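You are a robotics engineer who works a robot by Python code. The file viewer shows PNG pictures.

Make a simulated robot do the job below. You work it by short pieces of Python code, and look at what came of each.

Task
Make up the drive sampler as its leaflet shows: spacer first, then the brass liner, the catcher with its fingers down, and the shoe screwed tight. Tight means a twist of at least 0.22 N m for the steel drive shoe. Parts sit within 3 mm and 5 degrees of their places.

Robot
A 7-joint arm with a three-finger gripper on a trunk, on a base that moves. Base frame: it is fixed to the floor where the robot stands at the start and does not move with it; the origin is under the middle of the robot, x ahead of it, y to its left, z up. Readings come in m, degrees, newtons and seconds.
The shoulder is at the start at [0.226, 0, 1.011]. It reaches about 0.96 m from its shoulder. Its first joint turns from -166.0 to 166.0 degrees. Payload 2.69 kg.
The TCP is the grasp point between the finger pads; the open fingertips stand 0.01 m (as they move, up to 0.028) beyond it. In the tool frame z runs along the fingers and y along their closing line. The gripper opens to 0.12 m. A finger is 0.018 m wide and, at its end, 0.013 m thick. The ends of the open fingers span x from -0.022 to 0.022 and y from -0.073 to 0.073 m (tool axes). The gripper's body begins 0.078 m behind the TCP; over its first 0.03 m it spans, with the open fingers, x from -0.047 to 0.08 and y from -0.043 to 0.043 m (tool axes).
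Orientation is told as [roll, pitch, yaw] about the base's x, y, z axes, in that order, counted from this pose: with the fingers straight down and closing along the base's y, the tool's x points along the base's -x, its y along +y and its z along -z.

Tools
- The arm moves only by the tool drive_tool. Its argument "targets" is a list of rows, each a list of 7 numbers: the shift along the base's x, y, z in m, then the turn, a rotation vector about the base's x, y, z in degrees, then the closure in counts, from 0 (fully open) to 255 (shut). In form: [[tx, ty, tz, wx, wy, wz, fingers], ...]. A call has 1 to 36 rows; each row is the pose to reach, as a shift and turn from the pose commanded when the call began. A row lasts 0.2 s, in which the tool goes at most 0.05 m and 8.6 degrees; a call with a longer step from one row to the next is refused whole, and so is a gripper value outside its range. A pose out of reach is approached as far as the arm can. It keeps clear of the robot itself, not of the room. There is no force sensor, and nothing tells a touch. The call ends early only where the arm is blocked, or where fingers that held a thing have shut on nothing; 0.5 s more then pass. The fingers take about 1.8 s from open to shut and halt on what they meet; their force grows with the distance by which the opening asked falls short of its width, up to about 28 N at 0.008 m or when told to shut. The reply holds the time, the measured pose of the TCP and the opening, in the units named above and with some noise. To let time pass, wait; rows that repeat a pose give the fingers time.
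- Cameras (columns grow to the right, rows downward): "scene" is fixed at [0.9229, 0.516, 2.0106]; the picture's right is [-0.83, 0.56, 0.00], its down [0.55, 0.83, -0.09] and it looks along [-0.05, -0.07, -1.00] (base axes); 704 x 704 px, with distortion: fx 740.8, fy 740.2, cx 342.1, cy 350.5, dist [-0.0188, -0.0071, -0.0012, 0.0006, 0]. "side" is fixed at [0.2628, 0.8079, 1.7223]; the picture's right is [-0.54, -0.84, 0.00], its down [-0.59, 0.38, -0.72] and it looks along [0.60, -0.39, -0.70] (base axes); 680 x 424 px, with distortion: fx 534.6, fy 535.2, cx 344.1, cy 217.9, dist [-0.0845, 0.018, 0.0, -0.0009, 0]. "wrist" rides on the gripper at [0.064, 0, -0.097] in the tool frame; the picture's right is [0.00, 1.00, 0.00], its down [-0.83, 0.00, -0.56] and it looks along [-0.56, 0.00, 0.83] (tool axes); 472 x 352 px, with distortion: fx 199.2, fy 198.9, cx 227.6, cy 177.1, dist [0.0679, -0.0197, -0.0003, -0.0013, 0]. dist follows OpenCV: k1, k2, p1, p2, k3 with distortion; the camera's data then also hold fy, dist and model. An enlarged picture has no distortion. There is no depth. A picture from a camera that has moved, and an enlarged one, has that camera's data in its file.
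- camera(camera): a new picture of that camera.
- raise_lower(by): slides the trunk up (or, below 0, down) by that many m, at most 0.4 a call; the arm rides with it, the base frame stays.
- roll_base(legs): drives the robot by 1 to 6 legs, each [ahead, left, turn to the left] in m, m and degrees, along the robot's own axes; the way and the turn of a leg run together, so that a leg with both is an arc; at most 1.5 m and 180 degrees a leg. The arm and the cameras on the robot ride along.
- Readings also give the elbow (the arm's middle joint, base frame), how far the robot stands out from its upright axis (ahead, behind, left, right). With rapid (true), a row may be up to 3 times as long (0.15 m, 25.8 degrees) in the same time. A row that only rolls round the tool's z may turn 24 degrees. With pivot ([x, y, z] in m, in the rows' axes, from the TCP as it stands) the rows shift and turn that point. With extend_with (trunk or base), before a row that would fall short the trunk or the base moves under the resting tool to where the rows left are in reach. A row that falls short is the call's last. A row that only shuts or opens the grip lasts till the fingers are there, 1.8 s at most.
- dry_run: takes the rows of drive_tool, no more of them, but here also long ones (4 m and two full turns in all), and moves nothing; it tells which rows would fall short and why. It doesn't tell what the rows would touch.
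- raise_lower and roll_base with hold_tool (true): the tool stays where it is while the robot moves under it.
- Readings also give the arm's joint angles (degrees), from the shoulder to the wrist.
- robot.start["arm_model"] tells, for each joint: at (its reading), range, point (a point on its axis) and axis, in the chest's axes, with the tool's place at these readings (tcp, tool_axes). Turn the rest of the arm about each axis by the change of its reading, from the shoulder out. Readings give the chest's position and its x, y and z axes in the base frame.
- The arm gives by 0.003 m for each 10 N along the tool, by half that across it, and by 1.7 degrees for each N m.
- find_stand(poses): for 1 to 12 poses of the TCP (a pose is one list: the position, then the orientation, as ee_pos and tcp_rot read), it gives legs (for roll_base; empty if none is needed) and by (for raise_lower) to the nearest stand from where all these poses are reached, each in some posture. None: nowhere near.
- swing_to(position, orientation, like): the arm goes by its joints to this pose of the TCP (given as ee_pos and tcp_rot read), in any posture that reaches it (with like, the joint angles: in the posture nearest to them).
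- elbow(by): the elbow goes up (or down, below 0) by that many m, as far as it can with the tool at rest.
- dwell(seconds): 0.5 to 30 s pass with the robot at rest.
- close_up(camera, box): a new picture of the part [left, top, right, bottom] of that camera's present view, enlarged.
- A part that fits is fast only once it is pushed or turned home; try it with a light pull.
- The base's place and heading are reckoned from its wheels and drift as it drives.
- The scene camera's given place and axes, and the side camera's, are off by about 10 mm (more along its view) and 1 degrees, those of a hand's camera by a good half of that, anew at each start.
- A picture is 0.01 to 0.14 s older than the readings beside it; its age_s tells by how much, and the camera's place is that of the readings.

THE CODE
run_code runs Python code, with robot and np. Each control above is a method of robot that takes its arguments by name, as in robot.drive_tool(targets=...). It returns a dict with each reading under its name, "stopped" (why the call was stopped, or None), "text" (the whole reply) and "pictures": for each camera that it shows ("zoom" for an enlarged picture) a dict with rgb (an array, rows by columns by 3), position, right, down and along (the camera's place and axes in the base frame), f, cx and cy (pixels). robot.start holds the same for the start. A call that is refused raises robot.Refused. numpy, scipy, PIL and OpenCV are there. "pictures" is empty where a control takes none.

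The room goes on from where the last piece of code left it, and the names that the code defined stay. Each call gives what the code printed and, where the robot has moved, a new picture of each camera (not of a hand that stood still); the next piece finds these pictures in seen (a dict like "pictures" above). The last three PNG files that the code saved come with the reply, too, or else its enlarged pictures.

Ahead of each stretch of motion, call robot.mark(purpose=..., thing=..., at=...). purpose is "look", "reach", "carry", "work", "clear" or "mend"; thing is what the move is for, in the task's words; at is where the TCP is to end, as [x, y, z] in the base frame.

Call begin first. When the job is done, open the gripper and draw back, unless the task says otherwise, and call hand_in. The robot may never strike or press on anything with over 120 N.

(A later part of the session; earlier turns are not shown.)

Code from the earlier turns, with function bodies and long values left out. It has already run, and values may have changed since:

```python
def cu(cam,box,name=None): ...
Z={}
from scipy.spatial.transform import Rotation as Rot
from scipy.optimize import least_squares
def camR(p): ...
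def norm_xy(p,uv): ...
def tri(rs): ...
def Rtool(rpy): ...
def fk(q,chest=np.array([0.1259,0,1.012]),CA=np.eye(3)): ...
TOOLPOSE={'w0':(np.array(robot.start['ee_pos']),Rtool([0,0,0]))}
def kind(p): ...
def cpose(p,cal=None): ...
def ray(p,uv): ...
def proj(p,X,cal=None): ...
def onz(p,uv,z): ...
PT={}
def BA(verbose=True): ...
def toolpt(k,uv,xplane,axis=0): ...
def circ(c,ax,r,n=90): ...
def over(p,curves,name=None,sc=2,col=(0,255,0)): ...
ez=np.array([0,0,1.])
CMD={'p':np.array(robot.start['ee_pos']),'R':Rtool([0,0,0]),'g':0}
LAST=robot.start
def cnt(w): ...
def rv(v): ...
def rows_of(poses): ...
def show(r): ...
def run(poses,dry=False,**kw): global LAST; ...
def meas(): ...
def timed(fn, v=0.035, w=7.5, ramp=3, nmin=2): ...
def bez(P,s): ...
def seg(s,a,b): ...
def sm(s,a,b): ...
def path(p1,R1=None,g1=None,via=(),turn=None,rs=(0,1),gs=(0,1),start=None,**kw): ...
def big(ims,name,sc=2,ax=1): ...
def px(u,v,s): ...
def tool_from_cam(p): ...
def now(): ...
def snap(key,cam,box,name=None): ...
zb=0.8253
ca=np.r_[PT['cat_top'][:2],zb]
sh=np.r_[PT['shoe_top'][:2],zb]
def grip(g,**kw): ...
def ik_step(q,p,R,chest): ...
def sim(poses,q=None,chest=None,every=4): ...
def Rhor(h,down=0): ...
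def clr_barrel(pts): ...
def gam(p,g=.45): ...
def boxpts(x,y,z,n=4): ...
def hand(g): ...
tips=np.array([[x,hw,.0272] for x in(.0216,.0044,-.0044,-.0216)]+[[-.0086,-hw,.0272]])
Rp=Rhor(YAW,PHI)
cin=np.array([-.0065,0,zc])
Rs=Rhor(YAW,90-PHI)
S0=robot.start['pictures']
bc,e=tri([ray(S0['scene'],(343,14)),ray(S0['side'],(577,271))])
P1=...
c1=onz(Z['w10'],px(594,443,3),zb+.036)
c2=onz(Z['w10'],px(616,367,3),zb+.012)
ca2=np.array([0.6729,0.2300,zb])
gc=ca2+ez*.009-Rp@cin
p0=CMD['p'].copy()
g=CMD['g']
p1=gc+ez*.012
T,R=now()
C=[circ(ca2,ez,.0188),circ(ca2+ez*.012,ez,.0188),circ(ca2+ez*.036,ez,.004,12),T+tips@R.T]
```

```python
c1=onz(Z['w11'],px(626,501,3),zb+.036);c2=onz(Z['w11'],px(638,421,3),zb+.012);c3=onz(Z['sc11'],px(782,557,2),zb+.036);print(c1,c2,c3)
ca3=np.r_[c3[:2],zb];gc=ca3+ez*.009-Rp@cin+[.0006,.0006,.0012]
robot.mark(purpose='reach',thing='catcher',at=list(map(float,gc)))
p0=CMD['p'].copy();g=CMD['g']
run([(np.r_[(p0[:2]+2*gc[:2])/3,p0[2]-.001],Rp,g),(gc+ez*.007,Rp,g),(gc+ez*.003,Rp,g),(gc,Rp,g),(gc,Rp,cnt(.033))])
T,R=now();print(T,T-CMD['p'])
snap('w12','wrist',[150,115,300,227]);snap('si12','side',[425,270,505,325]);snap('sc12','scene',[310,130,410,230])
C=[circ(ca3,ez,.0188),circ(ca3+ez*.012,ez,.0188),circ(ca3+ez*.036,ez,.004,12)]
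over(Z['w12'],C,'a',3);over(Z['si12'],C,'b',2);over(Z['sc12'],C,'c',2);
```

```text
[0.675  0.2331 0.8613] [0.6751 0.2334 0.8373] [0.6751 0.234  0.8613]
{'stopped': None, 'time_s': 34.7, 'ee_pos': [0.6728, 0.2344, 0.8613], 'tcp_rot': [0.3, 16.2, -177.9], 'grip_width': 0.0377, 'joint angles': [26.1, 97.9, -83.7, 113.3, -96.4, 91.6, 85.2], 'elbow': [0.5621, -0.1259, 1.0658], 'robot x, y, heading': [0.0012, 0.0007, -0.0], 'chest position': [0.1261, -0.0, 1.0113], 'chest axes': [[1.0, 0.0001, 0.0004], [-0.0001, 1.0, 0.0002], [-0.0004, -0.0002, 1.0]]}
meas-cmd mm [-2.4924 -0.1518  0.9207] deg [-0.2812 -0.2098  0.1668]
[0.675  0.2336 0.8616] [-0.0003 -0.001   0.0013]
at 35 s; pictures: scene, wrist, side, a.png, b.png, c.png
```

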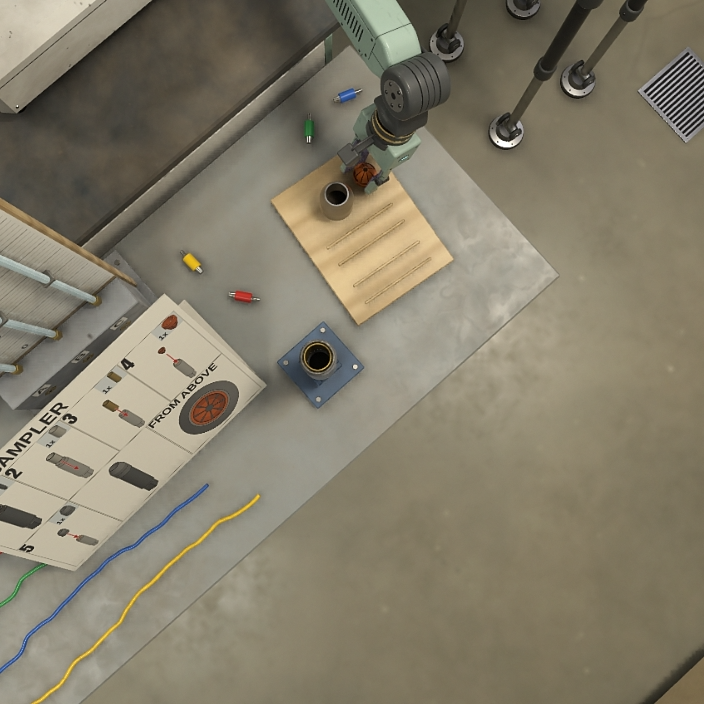

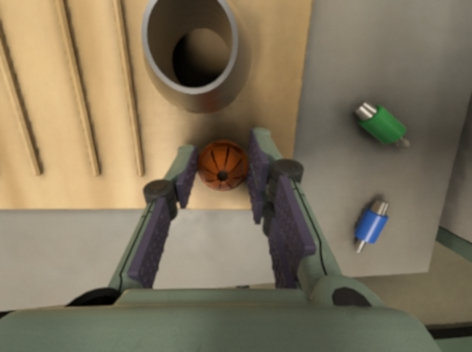

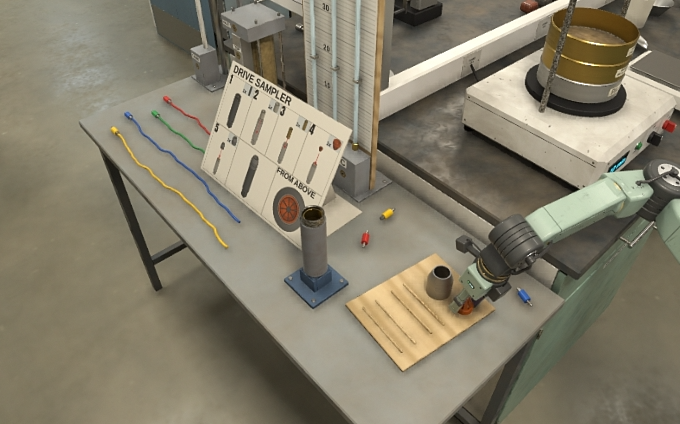

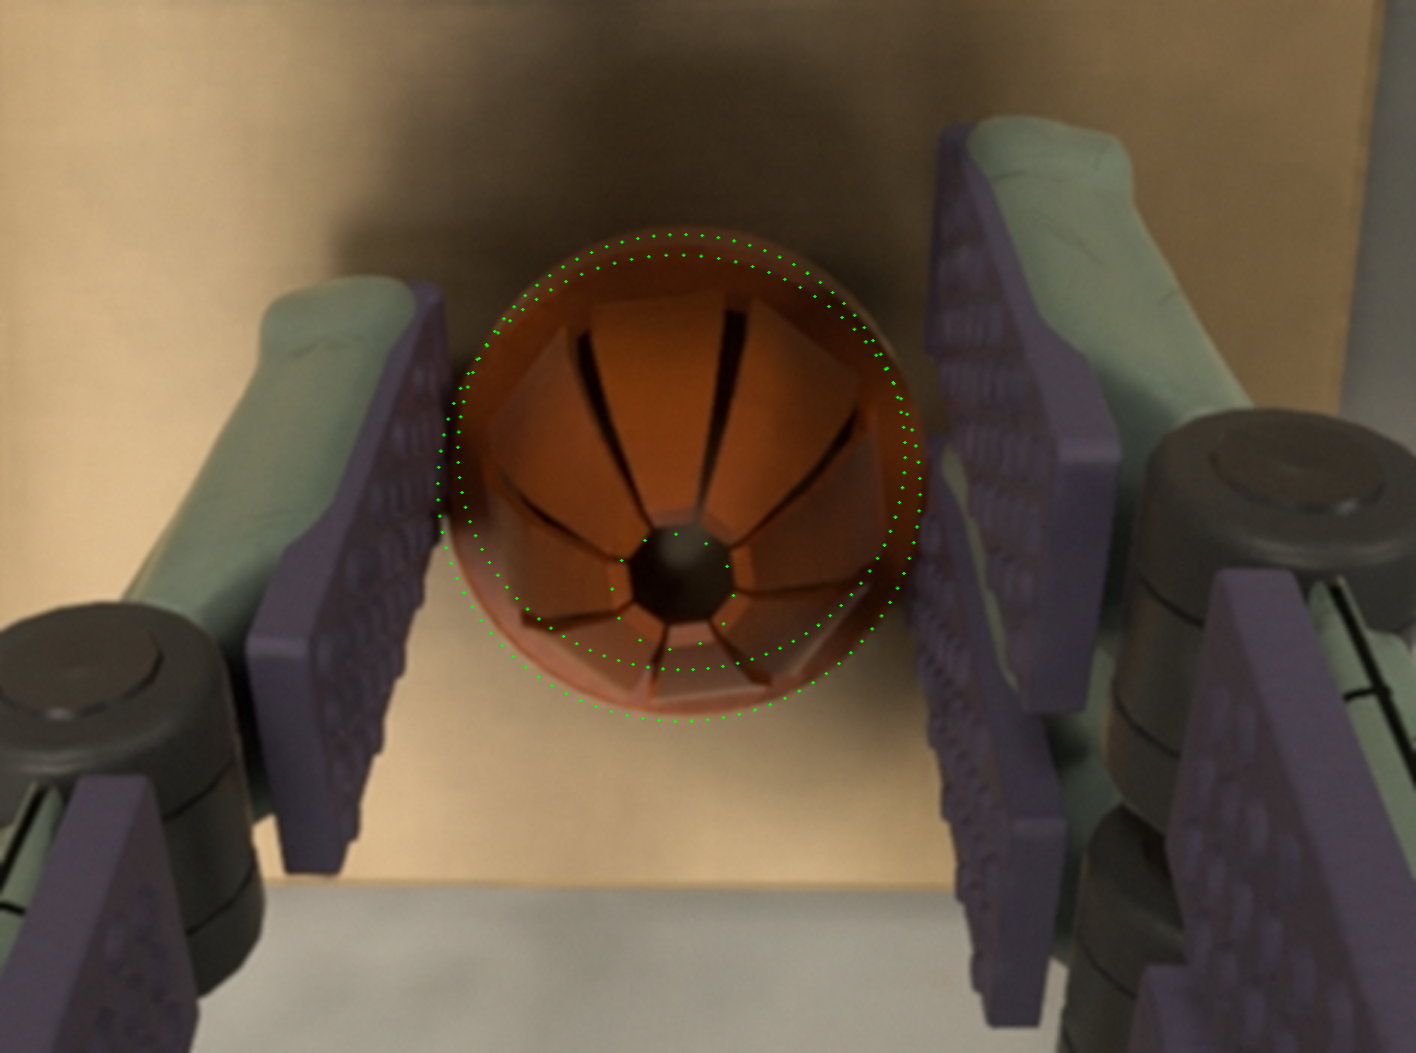

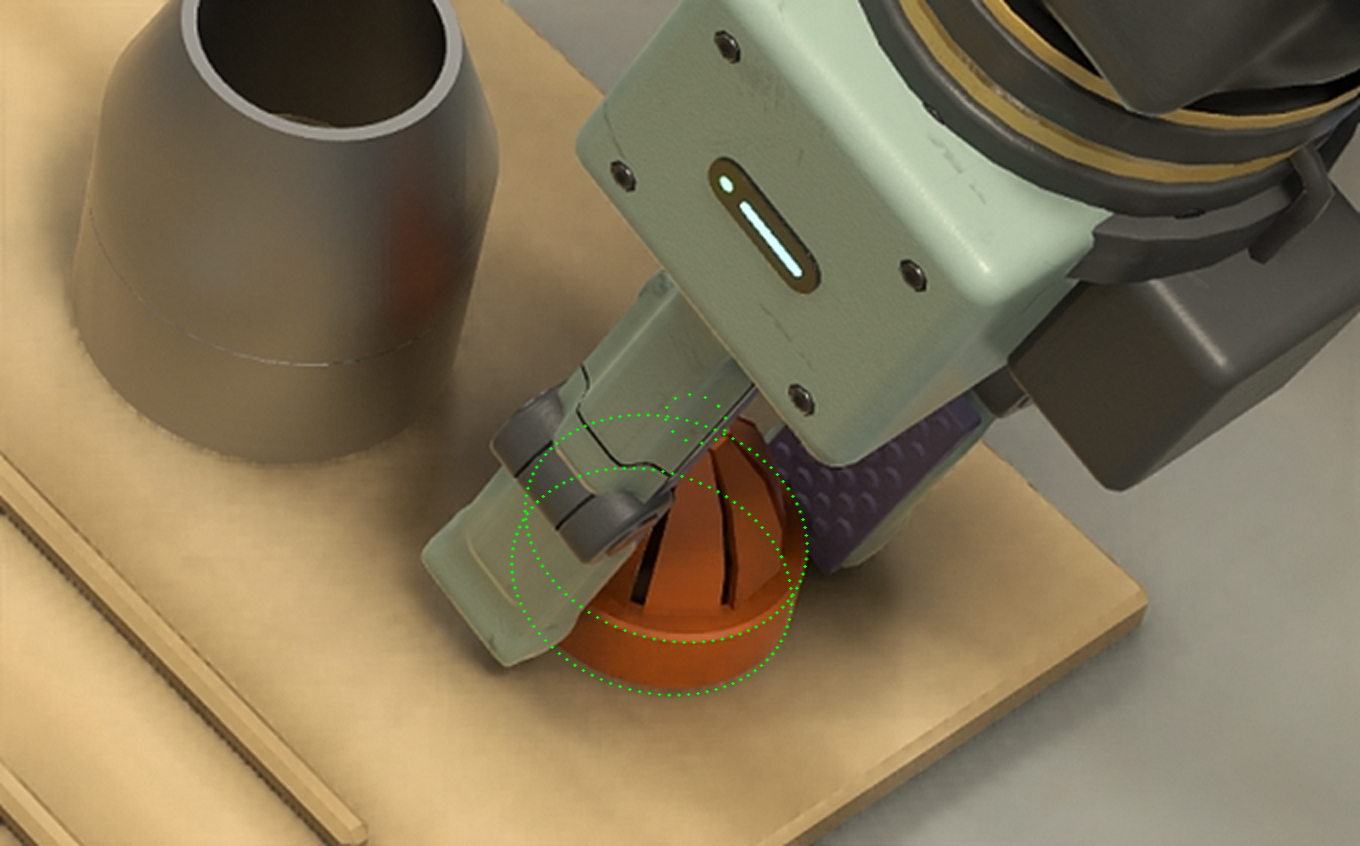

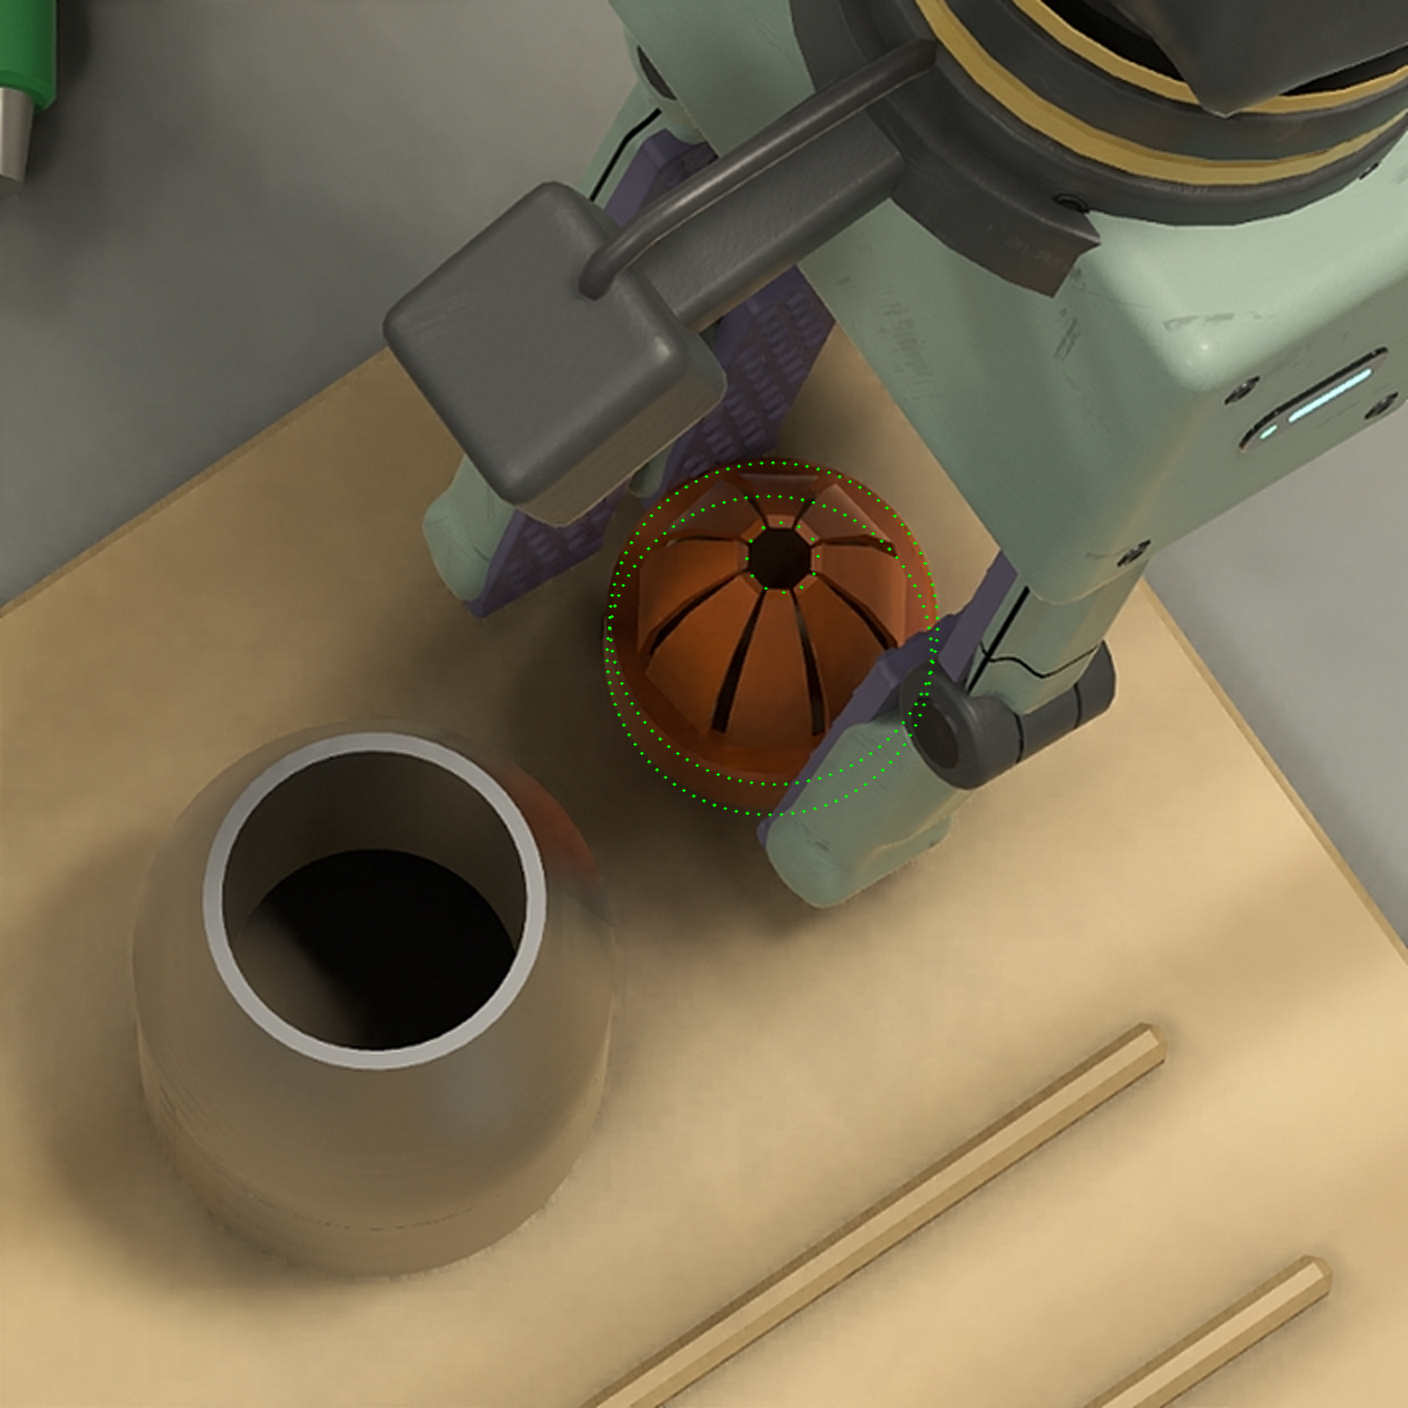

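```python
cin=R.T@(ca3+ez*.009-T);cin[1]=0;cd=R.T@ez;print(cin,cd)
snap('sc_rail','scene',[335,220,455,340])
rest=np.array([0.712,0.3893,zb+.0188]);gs_=rest-Rs@cin
p0=CMD['p'].copy()
P2=path(gs_+ez*.012,Rs,via=[p0+[-.004,0,.05],p0+[-.025,.04,.07],gs_+[-.01,0,.07]],rs=(.12,.88),v=.025,w=6,ramp=4)
def clr_cyl(pts,c,r,top):
    d=np.linalg.norm(pts[:,:2]-c[:2],axis=1)-r;h=pts[:,2]-top
    return np.min(np.hypot(np.maximum(d,0),np.maximum(h,0)))
print([round(float(clr_cyl(p+hand(g)@R_.T,sh,.0275,zb+.06)),3) for p,R_,g in P2])
d=robot.dry_run(targets=rows_of(P2+[(gs_,Rs,CMD['g'])]))['text'];print(d)
if d.startswith('every'):
    robot.mark(purpose='carry',thing='catcher',at=list(map(float,gs_)))
    run(P2);T,R=now();print(T,T-CMD['p'])
    snap('w13','wrist',[140,115,310,260]);snap('si13','side',[360,295,440,350]);snap('sc13','scene',[345,215,455,325])
    def catm(c9,d): return [circ(c9-d*.009,d,.0188),circ(c9+d*.003,d,.0188),circ(c9+d*.027,d,.004,12)]
    C=catm(T+R@cin,R@cd)+[np.array([PT['r3'],PT['r4'],PT['r4b']])]
    over(Z['w13'],C,'a',3);over(Z['si13'],C,'b',2);over(Z['sc13'],C,'c',2)
```

```text
[-0.0075  0.      0.0263] [ 0.2776  0.0056 -0.9607]
[0.018, 0.018, 0.017, 0.014, 0.013, 0.017, 0.023, 0.027, 0.031, 0.037, 0.044, 0.052, 0.065, 0.076, 0.082, 0.084, 0.084]
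every row is in reach
{'stopped': None, 'time_s': 38.5, 'ee_pos': [0.6873, 0.3887, 0.8697], 'tcp_rot': [-0.6, 73.9, -178.9], 'grip_width': 0.0377, 'joint angles': [-8.1, 107.3, -114.8, 113.1, -146.4, 101.7, 125.3], 'elbow': [0.5673, 0.0807, 1.1057], 'robot x, y, heading': [0.0012, 0.0007, -0.0], 'chest position': [0.1264, 0.0001, 1.0113], 'chest axes': [[1.0, 0.0, 0.0], [0.0, 1.0, 0.0], [0.0, 0.0, 1.0]]}
meas-cmd mm [-1.5085  0.1491 -0.8732] deg [ 0.1633  0.1042 -0.1734]
[0.6875 0.3894 0.869 ] [-0.0013  0.0008 -0.0015]
at 38 s; pictures: scene, wrist, side, a.png, b.png, c.png
```

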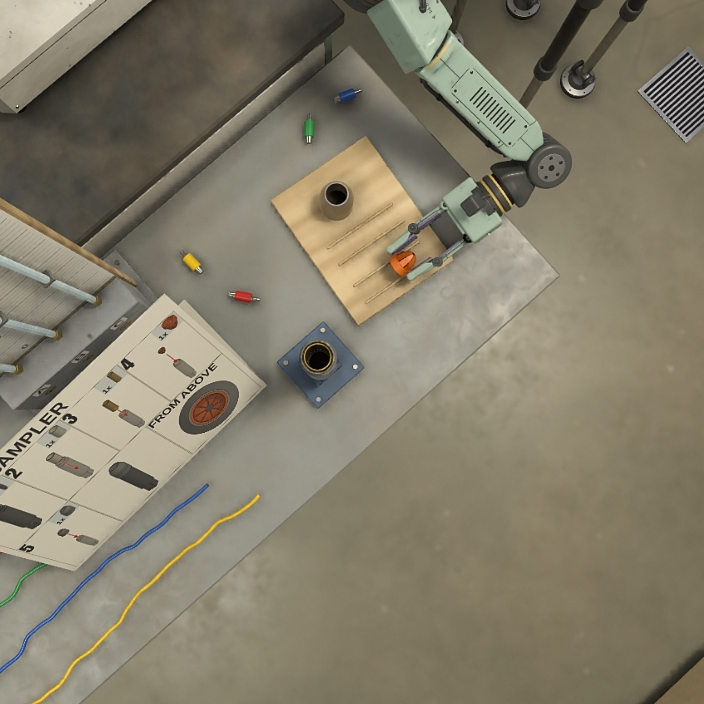

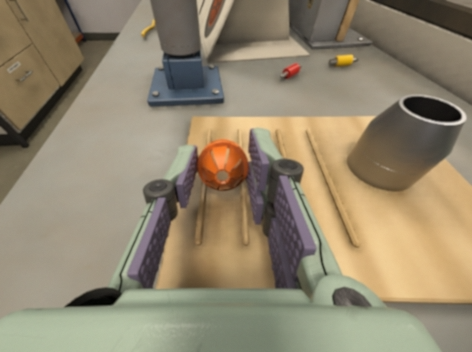

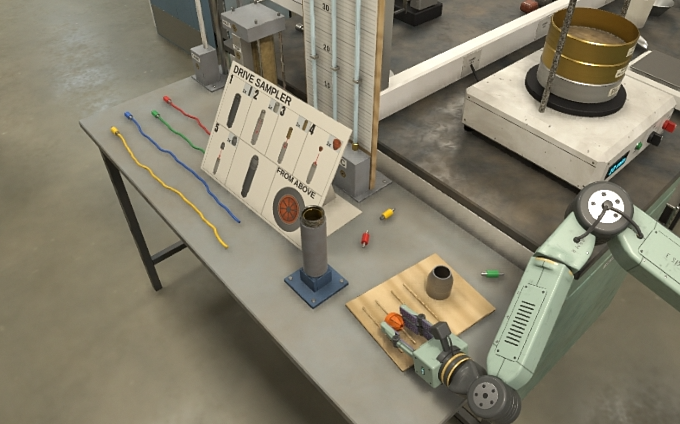

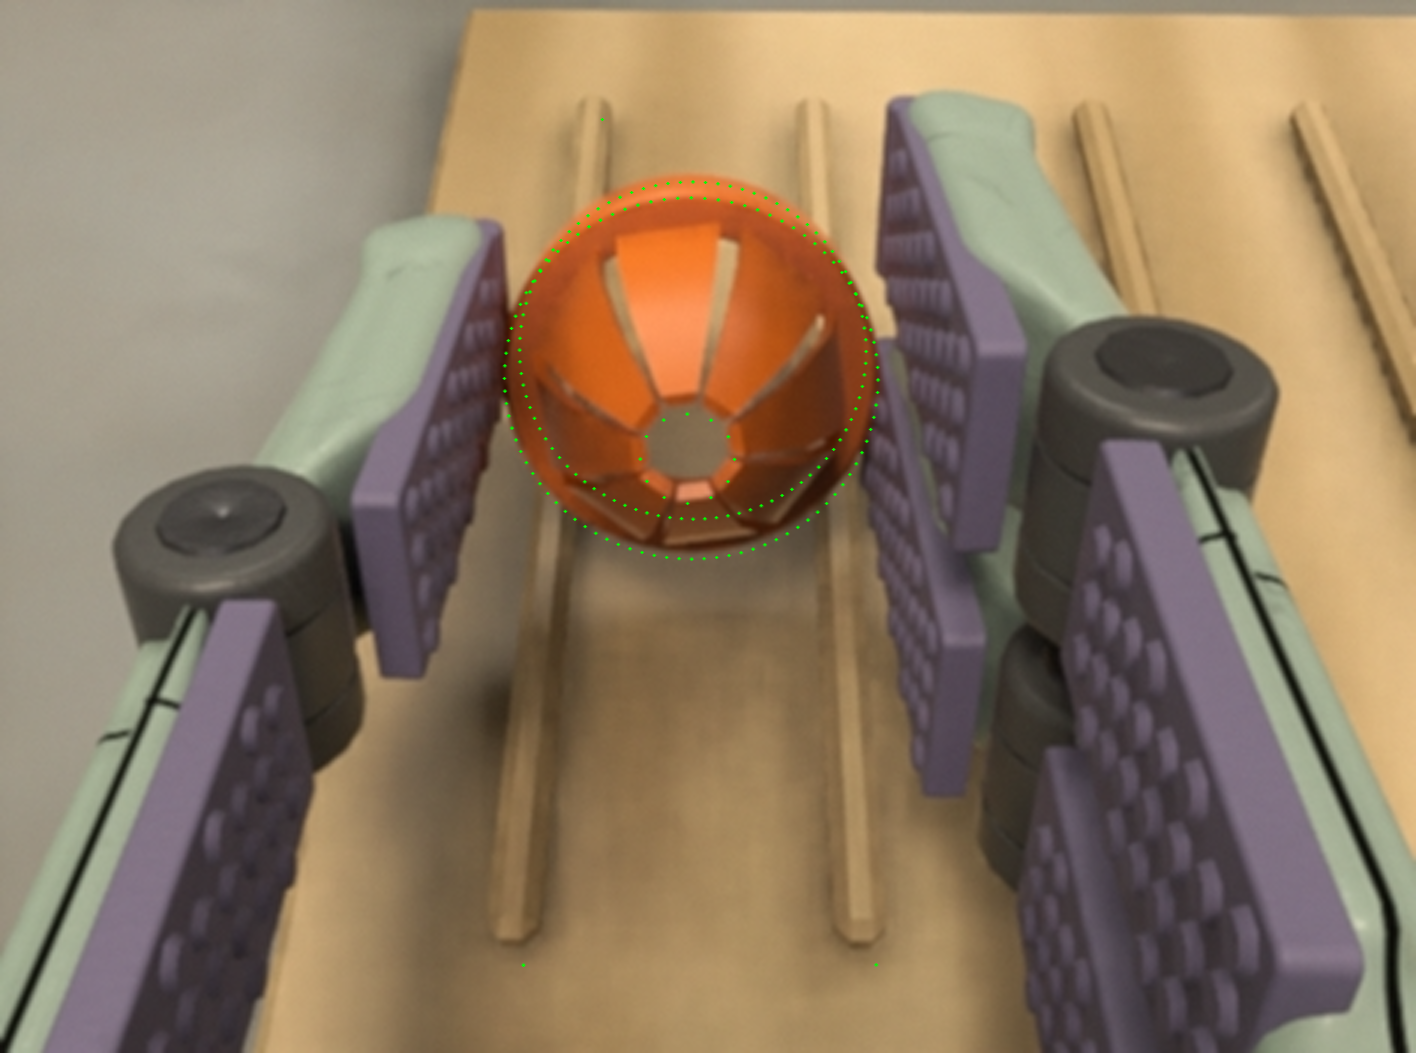

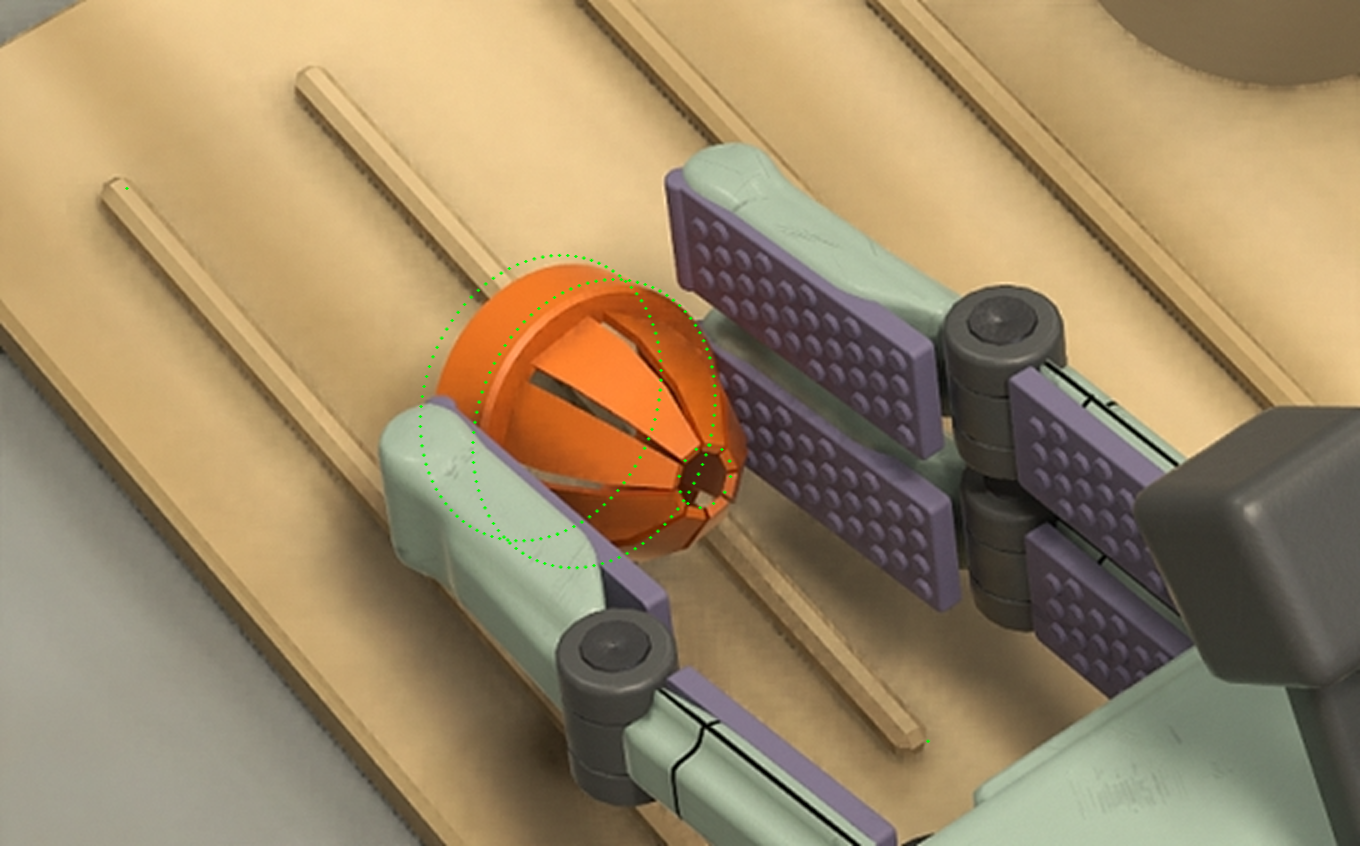

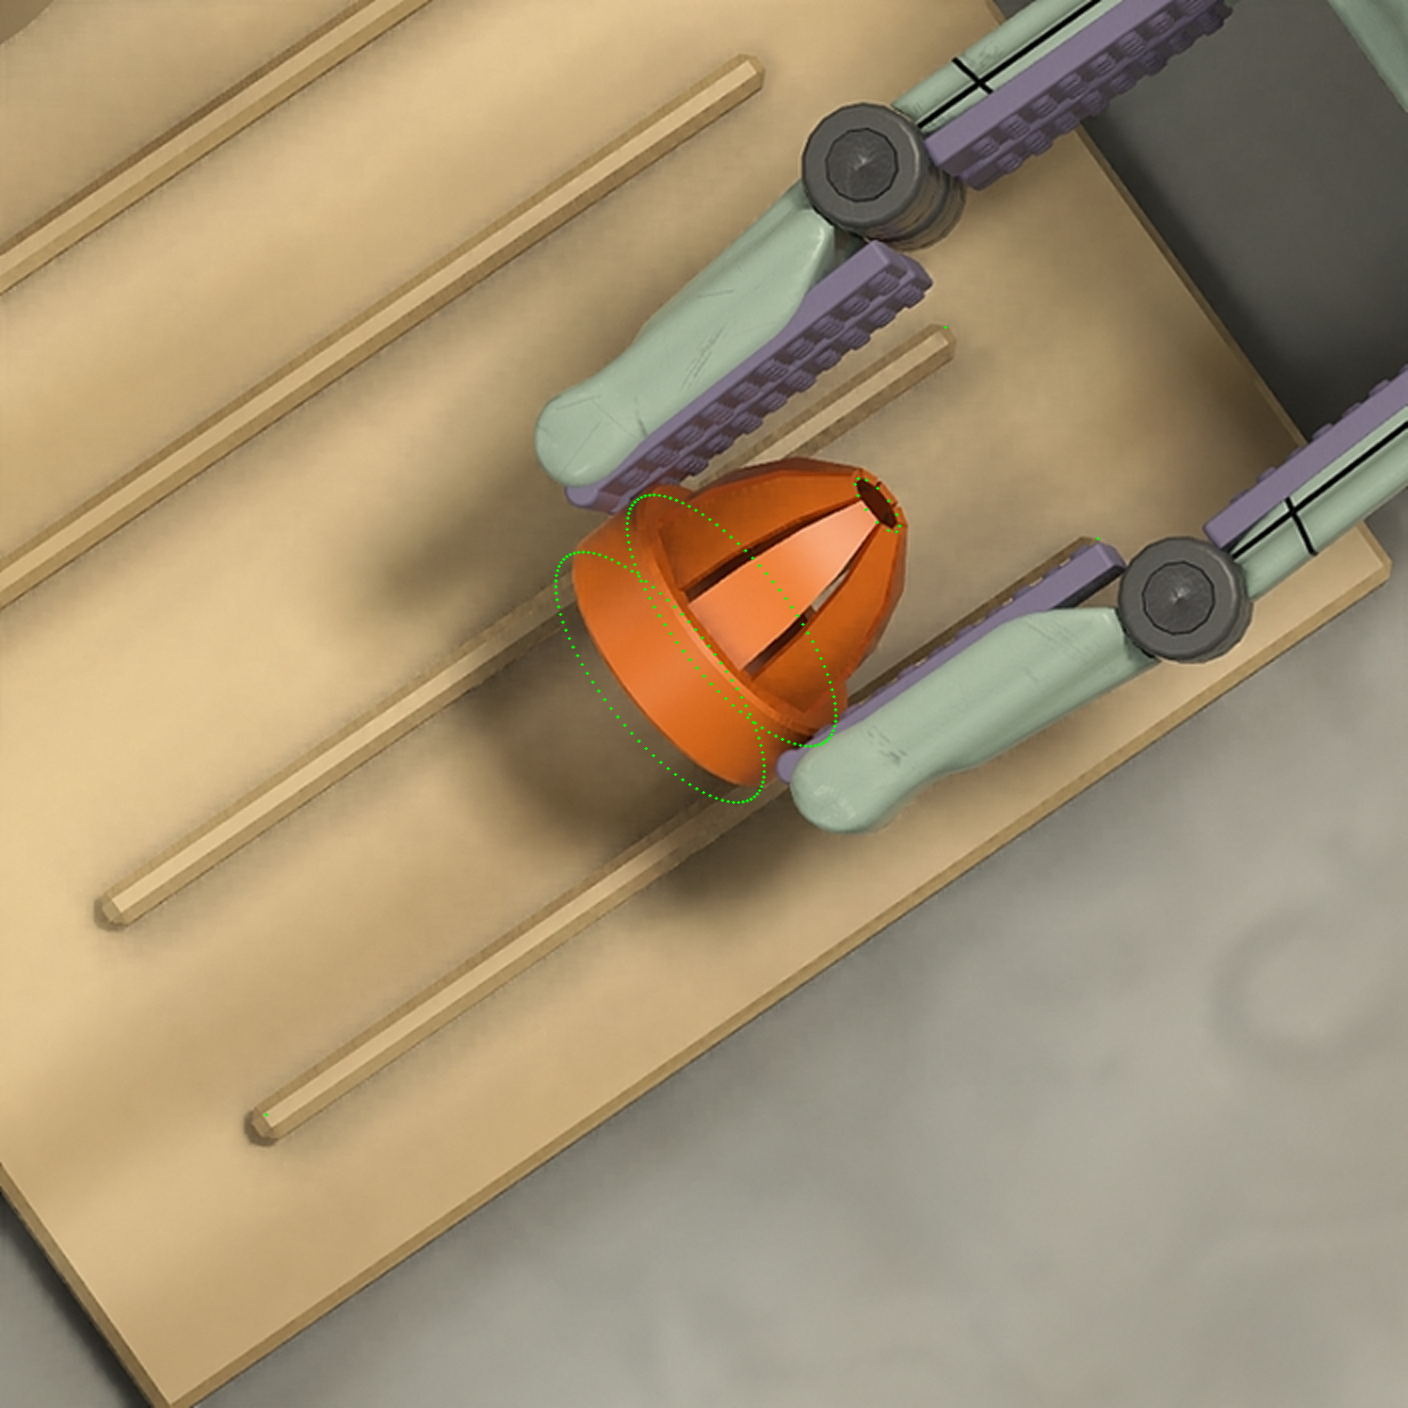

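```python
def dist_curve(C2,uv):
    A=C2;B=np.roll(C2,-1,0);d=B-A;t=np.clip(((uv-A)*d).sum(1)/(d*d).sum(1),0,1);Q=A+d*t[:,None]
    i=np.argmin(np.linalg.norm(Q-uv,axis=1));n=np.array([d[i,1],-d[i,0]]);return (uv-Q[i])@n/np.linalg.norm(n)
def fit_axis(c0,d0,edges,points):
    # edges: (key,scale,h,r,[(u,v)..]) ; points: (key,scale,h,(u,v)) ; h along d from c
    u=np.cross(d0,[.3,.5,.8]);u/=np.linalg.norm(u);v=np.cross(d0,u)
    def un(x):
        d=d0+u*x[3]+v*x[4];return x[:3],d/np.linalg.norm(d)
    def f(x):
        c,d=un(x);r=[]
        for k,s,h,rad,L in edges:
            C2=proj(Z[k],circ(c+d*h,d,rad,180));r+=[dist_curve(C2,np.array(px(*uv,s))) for uv in L]
        for k,s,h,uv in points: r+=list(2*(proj(Z[k],c+d*h)[0]-px(*uv,s)))
        return np.array(r)
    s=least_squares(f,np.r_[c0,0,0],x_scale=[.001]*3+[.02]*2,diff_step=None)
    print('rms',np.sqrt(np.mean(s.fun**2)));return un(s.x)
cb,dd=fit_axis(T+R@cin-R@cd*.009,R@cd,[('sc13',2,0,.0187,[(573,575),(600,655),(650,722),(700,767),(748,787)]),('si13',2,0,.0187,[(439,385),(465,325),(520,278),(575,264)])],
  [('sc13',2,.0345,(877,502)),('si13',2,.0345,(701,478))])
print(cb,dd,'ring bottom above board',(cb+dd*.006)[2]-.0188-zb)
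r3=onz(Z['sc13'],px(942,340,2),zb+.004);r3b=onz(Z['sc13'],px(113,906,2),zb+.004);r4b=onz(Z['sc13'],px(264,1120,2),zb+.004)
ex=(r3b-r3)/np.linalg.norm(r3b-r3);ey=np.cross(ez,ex);YAW=np.degrees(np.arctan2(ex[1],ex[0]));mid=(r3b+r4b)/2
print(YAW,'lateral',(cb-mid)@ey)
```

```text
rms 2.3398399771106306
[0.716  0.3897 0.8499] [-0.8273 -0.0079  0.5617] ring bottom above board 0.009206692523055726
1.5176186543364822 lateral 1.9086915170970357e-06
at 38 s; pictures: none, as the robot has not moved
```

```python
def voff(R): return -.003*R[:,2]-.003*ez   # robot model -> fixed cameras' frame
T,R=TOOLPOSE['sc13'];Tm=(T+meas()[0]+fk(LAST['joint angles'],np.array(LAST['chest position']))[0])/3;print(Tm,Tm-CMD['p'])
c9=Tm+R@cin+voff(R);d=R@cd
C=catm(c9,d);over(Z['si13'],C,'b',2);over(Z['sc13'],C,'c',2)
print(c9,d,'edge above board',C[0][:,2].min()-zb)
for ht in (.0345,.036,.037):
    cb,dd=fit_axis(c9-d*.009,d,[('sc13',2,0,.0187,[(573,575),(600,655),(650,722),(700,767),(748,787)]),('si13',2,0,.0187,[(439,385),(465,325),(520,278),(575,264)])],[('sc13',2,ht,(877,502)),('si13',2,ht,(701,478))])
    print(ht,cb,np.degrees(np.arcsin(dd[2])),circ(cb,dd,.0188)[:,2].min()-zb)
```

```text
[0.6877 0.3891 0.8691] [-0.0011  0.0005 -0.0015]
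[0.708  0.3897 0.8524] [-0.8458 -0.0328  0.5324] edge above board 0.006433228381910849
rms 2.3398399770822556
0.0345 [0.716  0.3897 0.8499] 34.17363774903628 0.00908412424869609
rms 4.31201104013003
0.036 [0.716  0.3891 0.8488] 36.35562470692552 0.008376739407019218
rms 5.617521801633752
0.037 [0.716  0.3888 0.848 ] 37.90276090429962 0.007890723415726941
at 38 s; pictures: b.png, c.png
```

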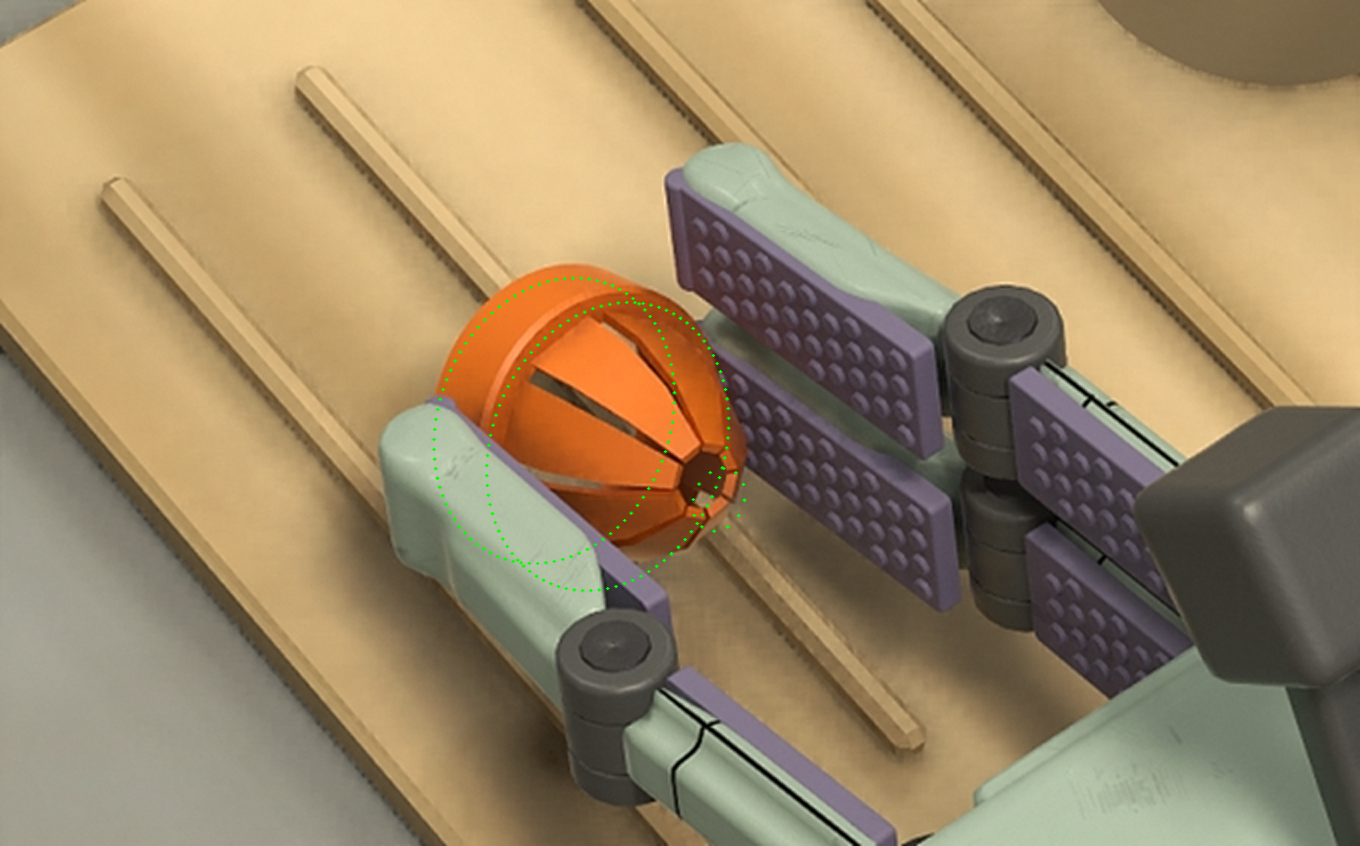

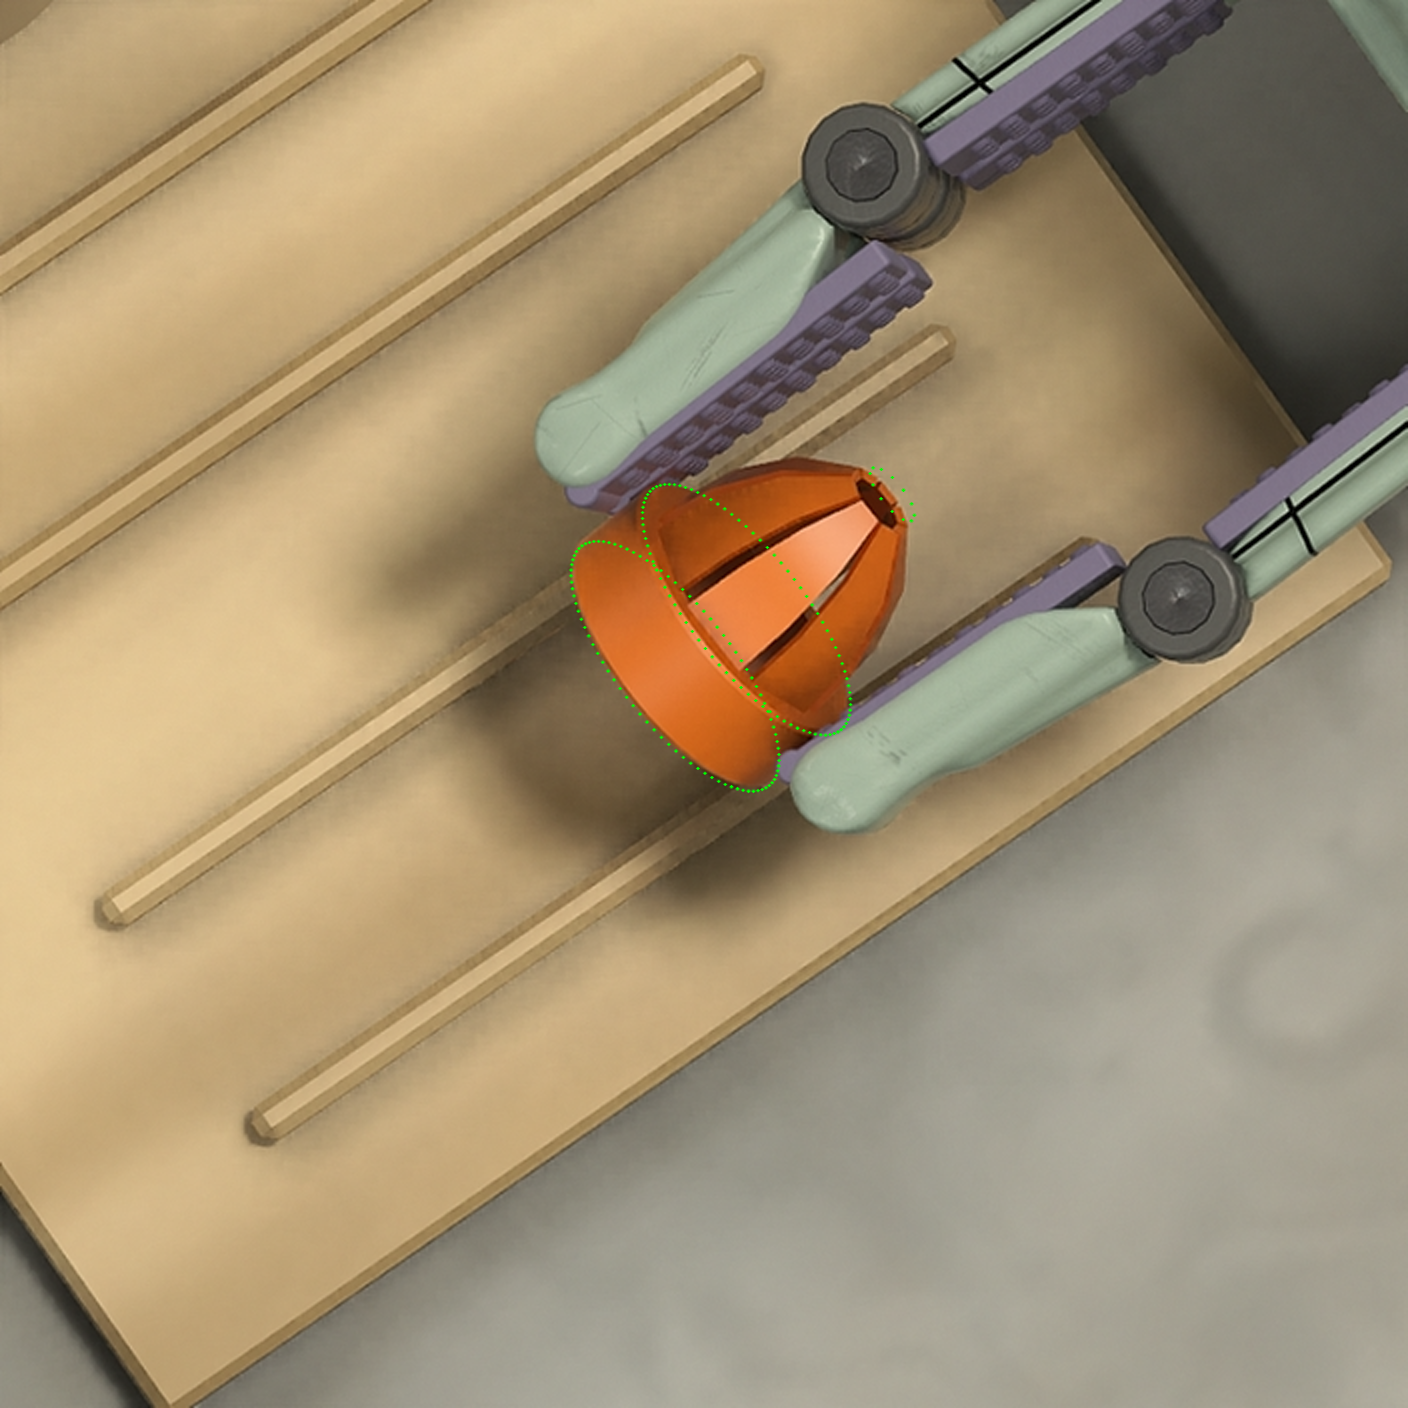

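```python
cp=cin+[0,0,-.002]
pin0=CMD['p']+CMD['R']@cp;g=CMD['g'];gl_=cnt(.0361)
def at(pin,phi,g): 
    R_=Rhor(1.7,phi);return (pin-R_@cp,R_,g)
pin1=pin0+[0,-.0004,-.0098]
P=[at(pin0+(pin1-pin0)*a,16-5*b,g) for a,b in [(.15,.25),(.42,.6),(.7,.9),(.9,1),(1,1)]]+[at(pin1,11,gl_)]
for th in (22,14,6,2):
    t=np.radians(th);P.append(at(pin1-ex*(.008*np.cos(t)-.0188*np.sin(t)+.0014)+ez*(.0188*np.cos(t)+.008*np.sin(t)-.0204),11,gl_))
p,R_,_=P[-1];print('box',p+R_@[-.047,0,-.085],'finger',p+R_@[-.022,.02,.028])
d=robot.dry_run(targets=rows_of(P))['text'];print(d)
if d.startswith('every'):
    robot.mark(purpose='carry',thing='catcher',at=list(map(float,P[-1][0])))
    run(P);T,R=now();print(T,T-CMD['p'])
    snap('w14','wrist',[140,115,310,260]);snap('si14','side',[360,295,440,350]);snap('sc14','scene',[345,215,455,325])
    big([Z['w14']],'a',2);big([Z['si14']],'b',2);big([Z['sc14']],'c',2)
```

```text
box [0.5866 0.3852 0.8276] finger [0.7028 0.3686 0.8306]
every row is in reach
{'stopped': None, 'time_s': 40.7, 'ee_pos': [0.6786, 0.3882, 0.8575], 'tcp_rot': [0.9, 79.3, -177.4], 'grip_width': 0.0372, 'joint angles': [-12.5, 108.2, -121.4, 113.4, -148.5, 104.8, 131.1], 'elbow': [0.5588, 0.1076, 1.1063], 'robot x, y, heading': [0.0012, 0.0007, -0.0], 'chest position': [0.1257, -0.0002, 1.0107], 'chest axes': [[1.0, -0.0001, 0.0001], [0.0001, 1.0, 0.0001], [-0.0001, -0.0001, 1.0]]}
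meas-cmd mm [-0.3389  0.2584 -0.0332] deg [-0.158  -0.3061  0.0161]
[0.6804 0.3875 0.858 ] [ 0.0015 -0.0005  0.0004]
at 41 s; pictures: scene, wrist, side, a.png, b.png, c.png
```

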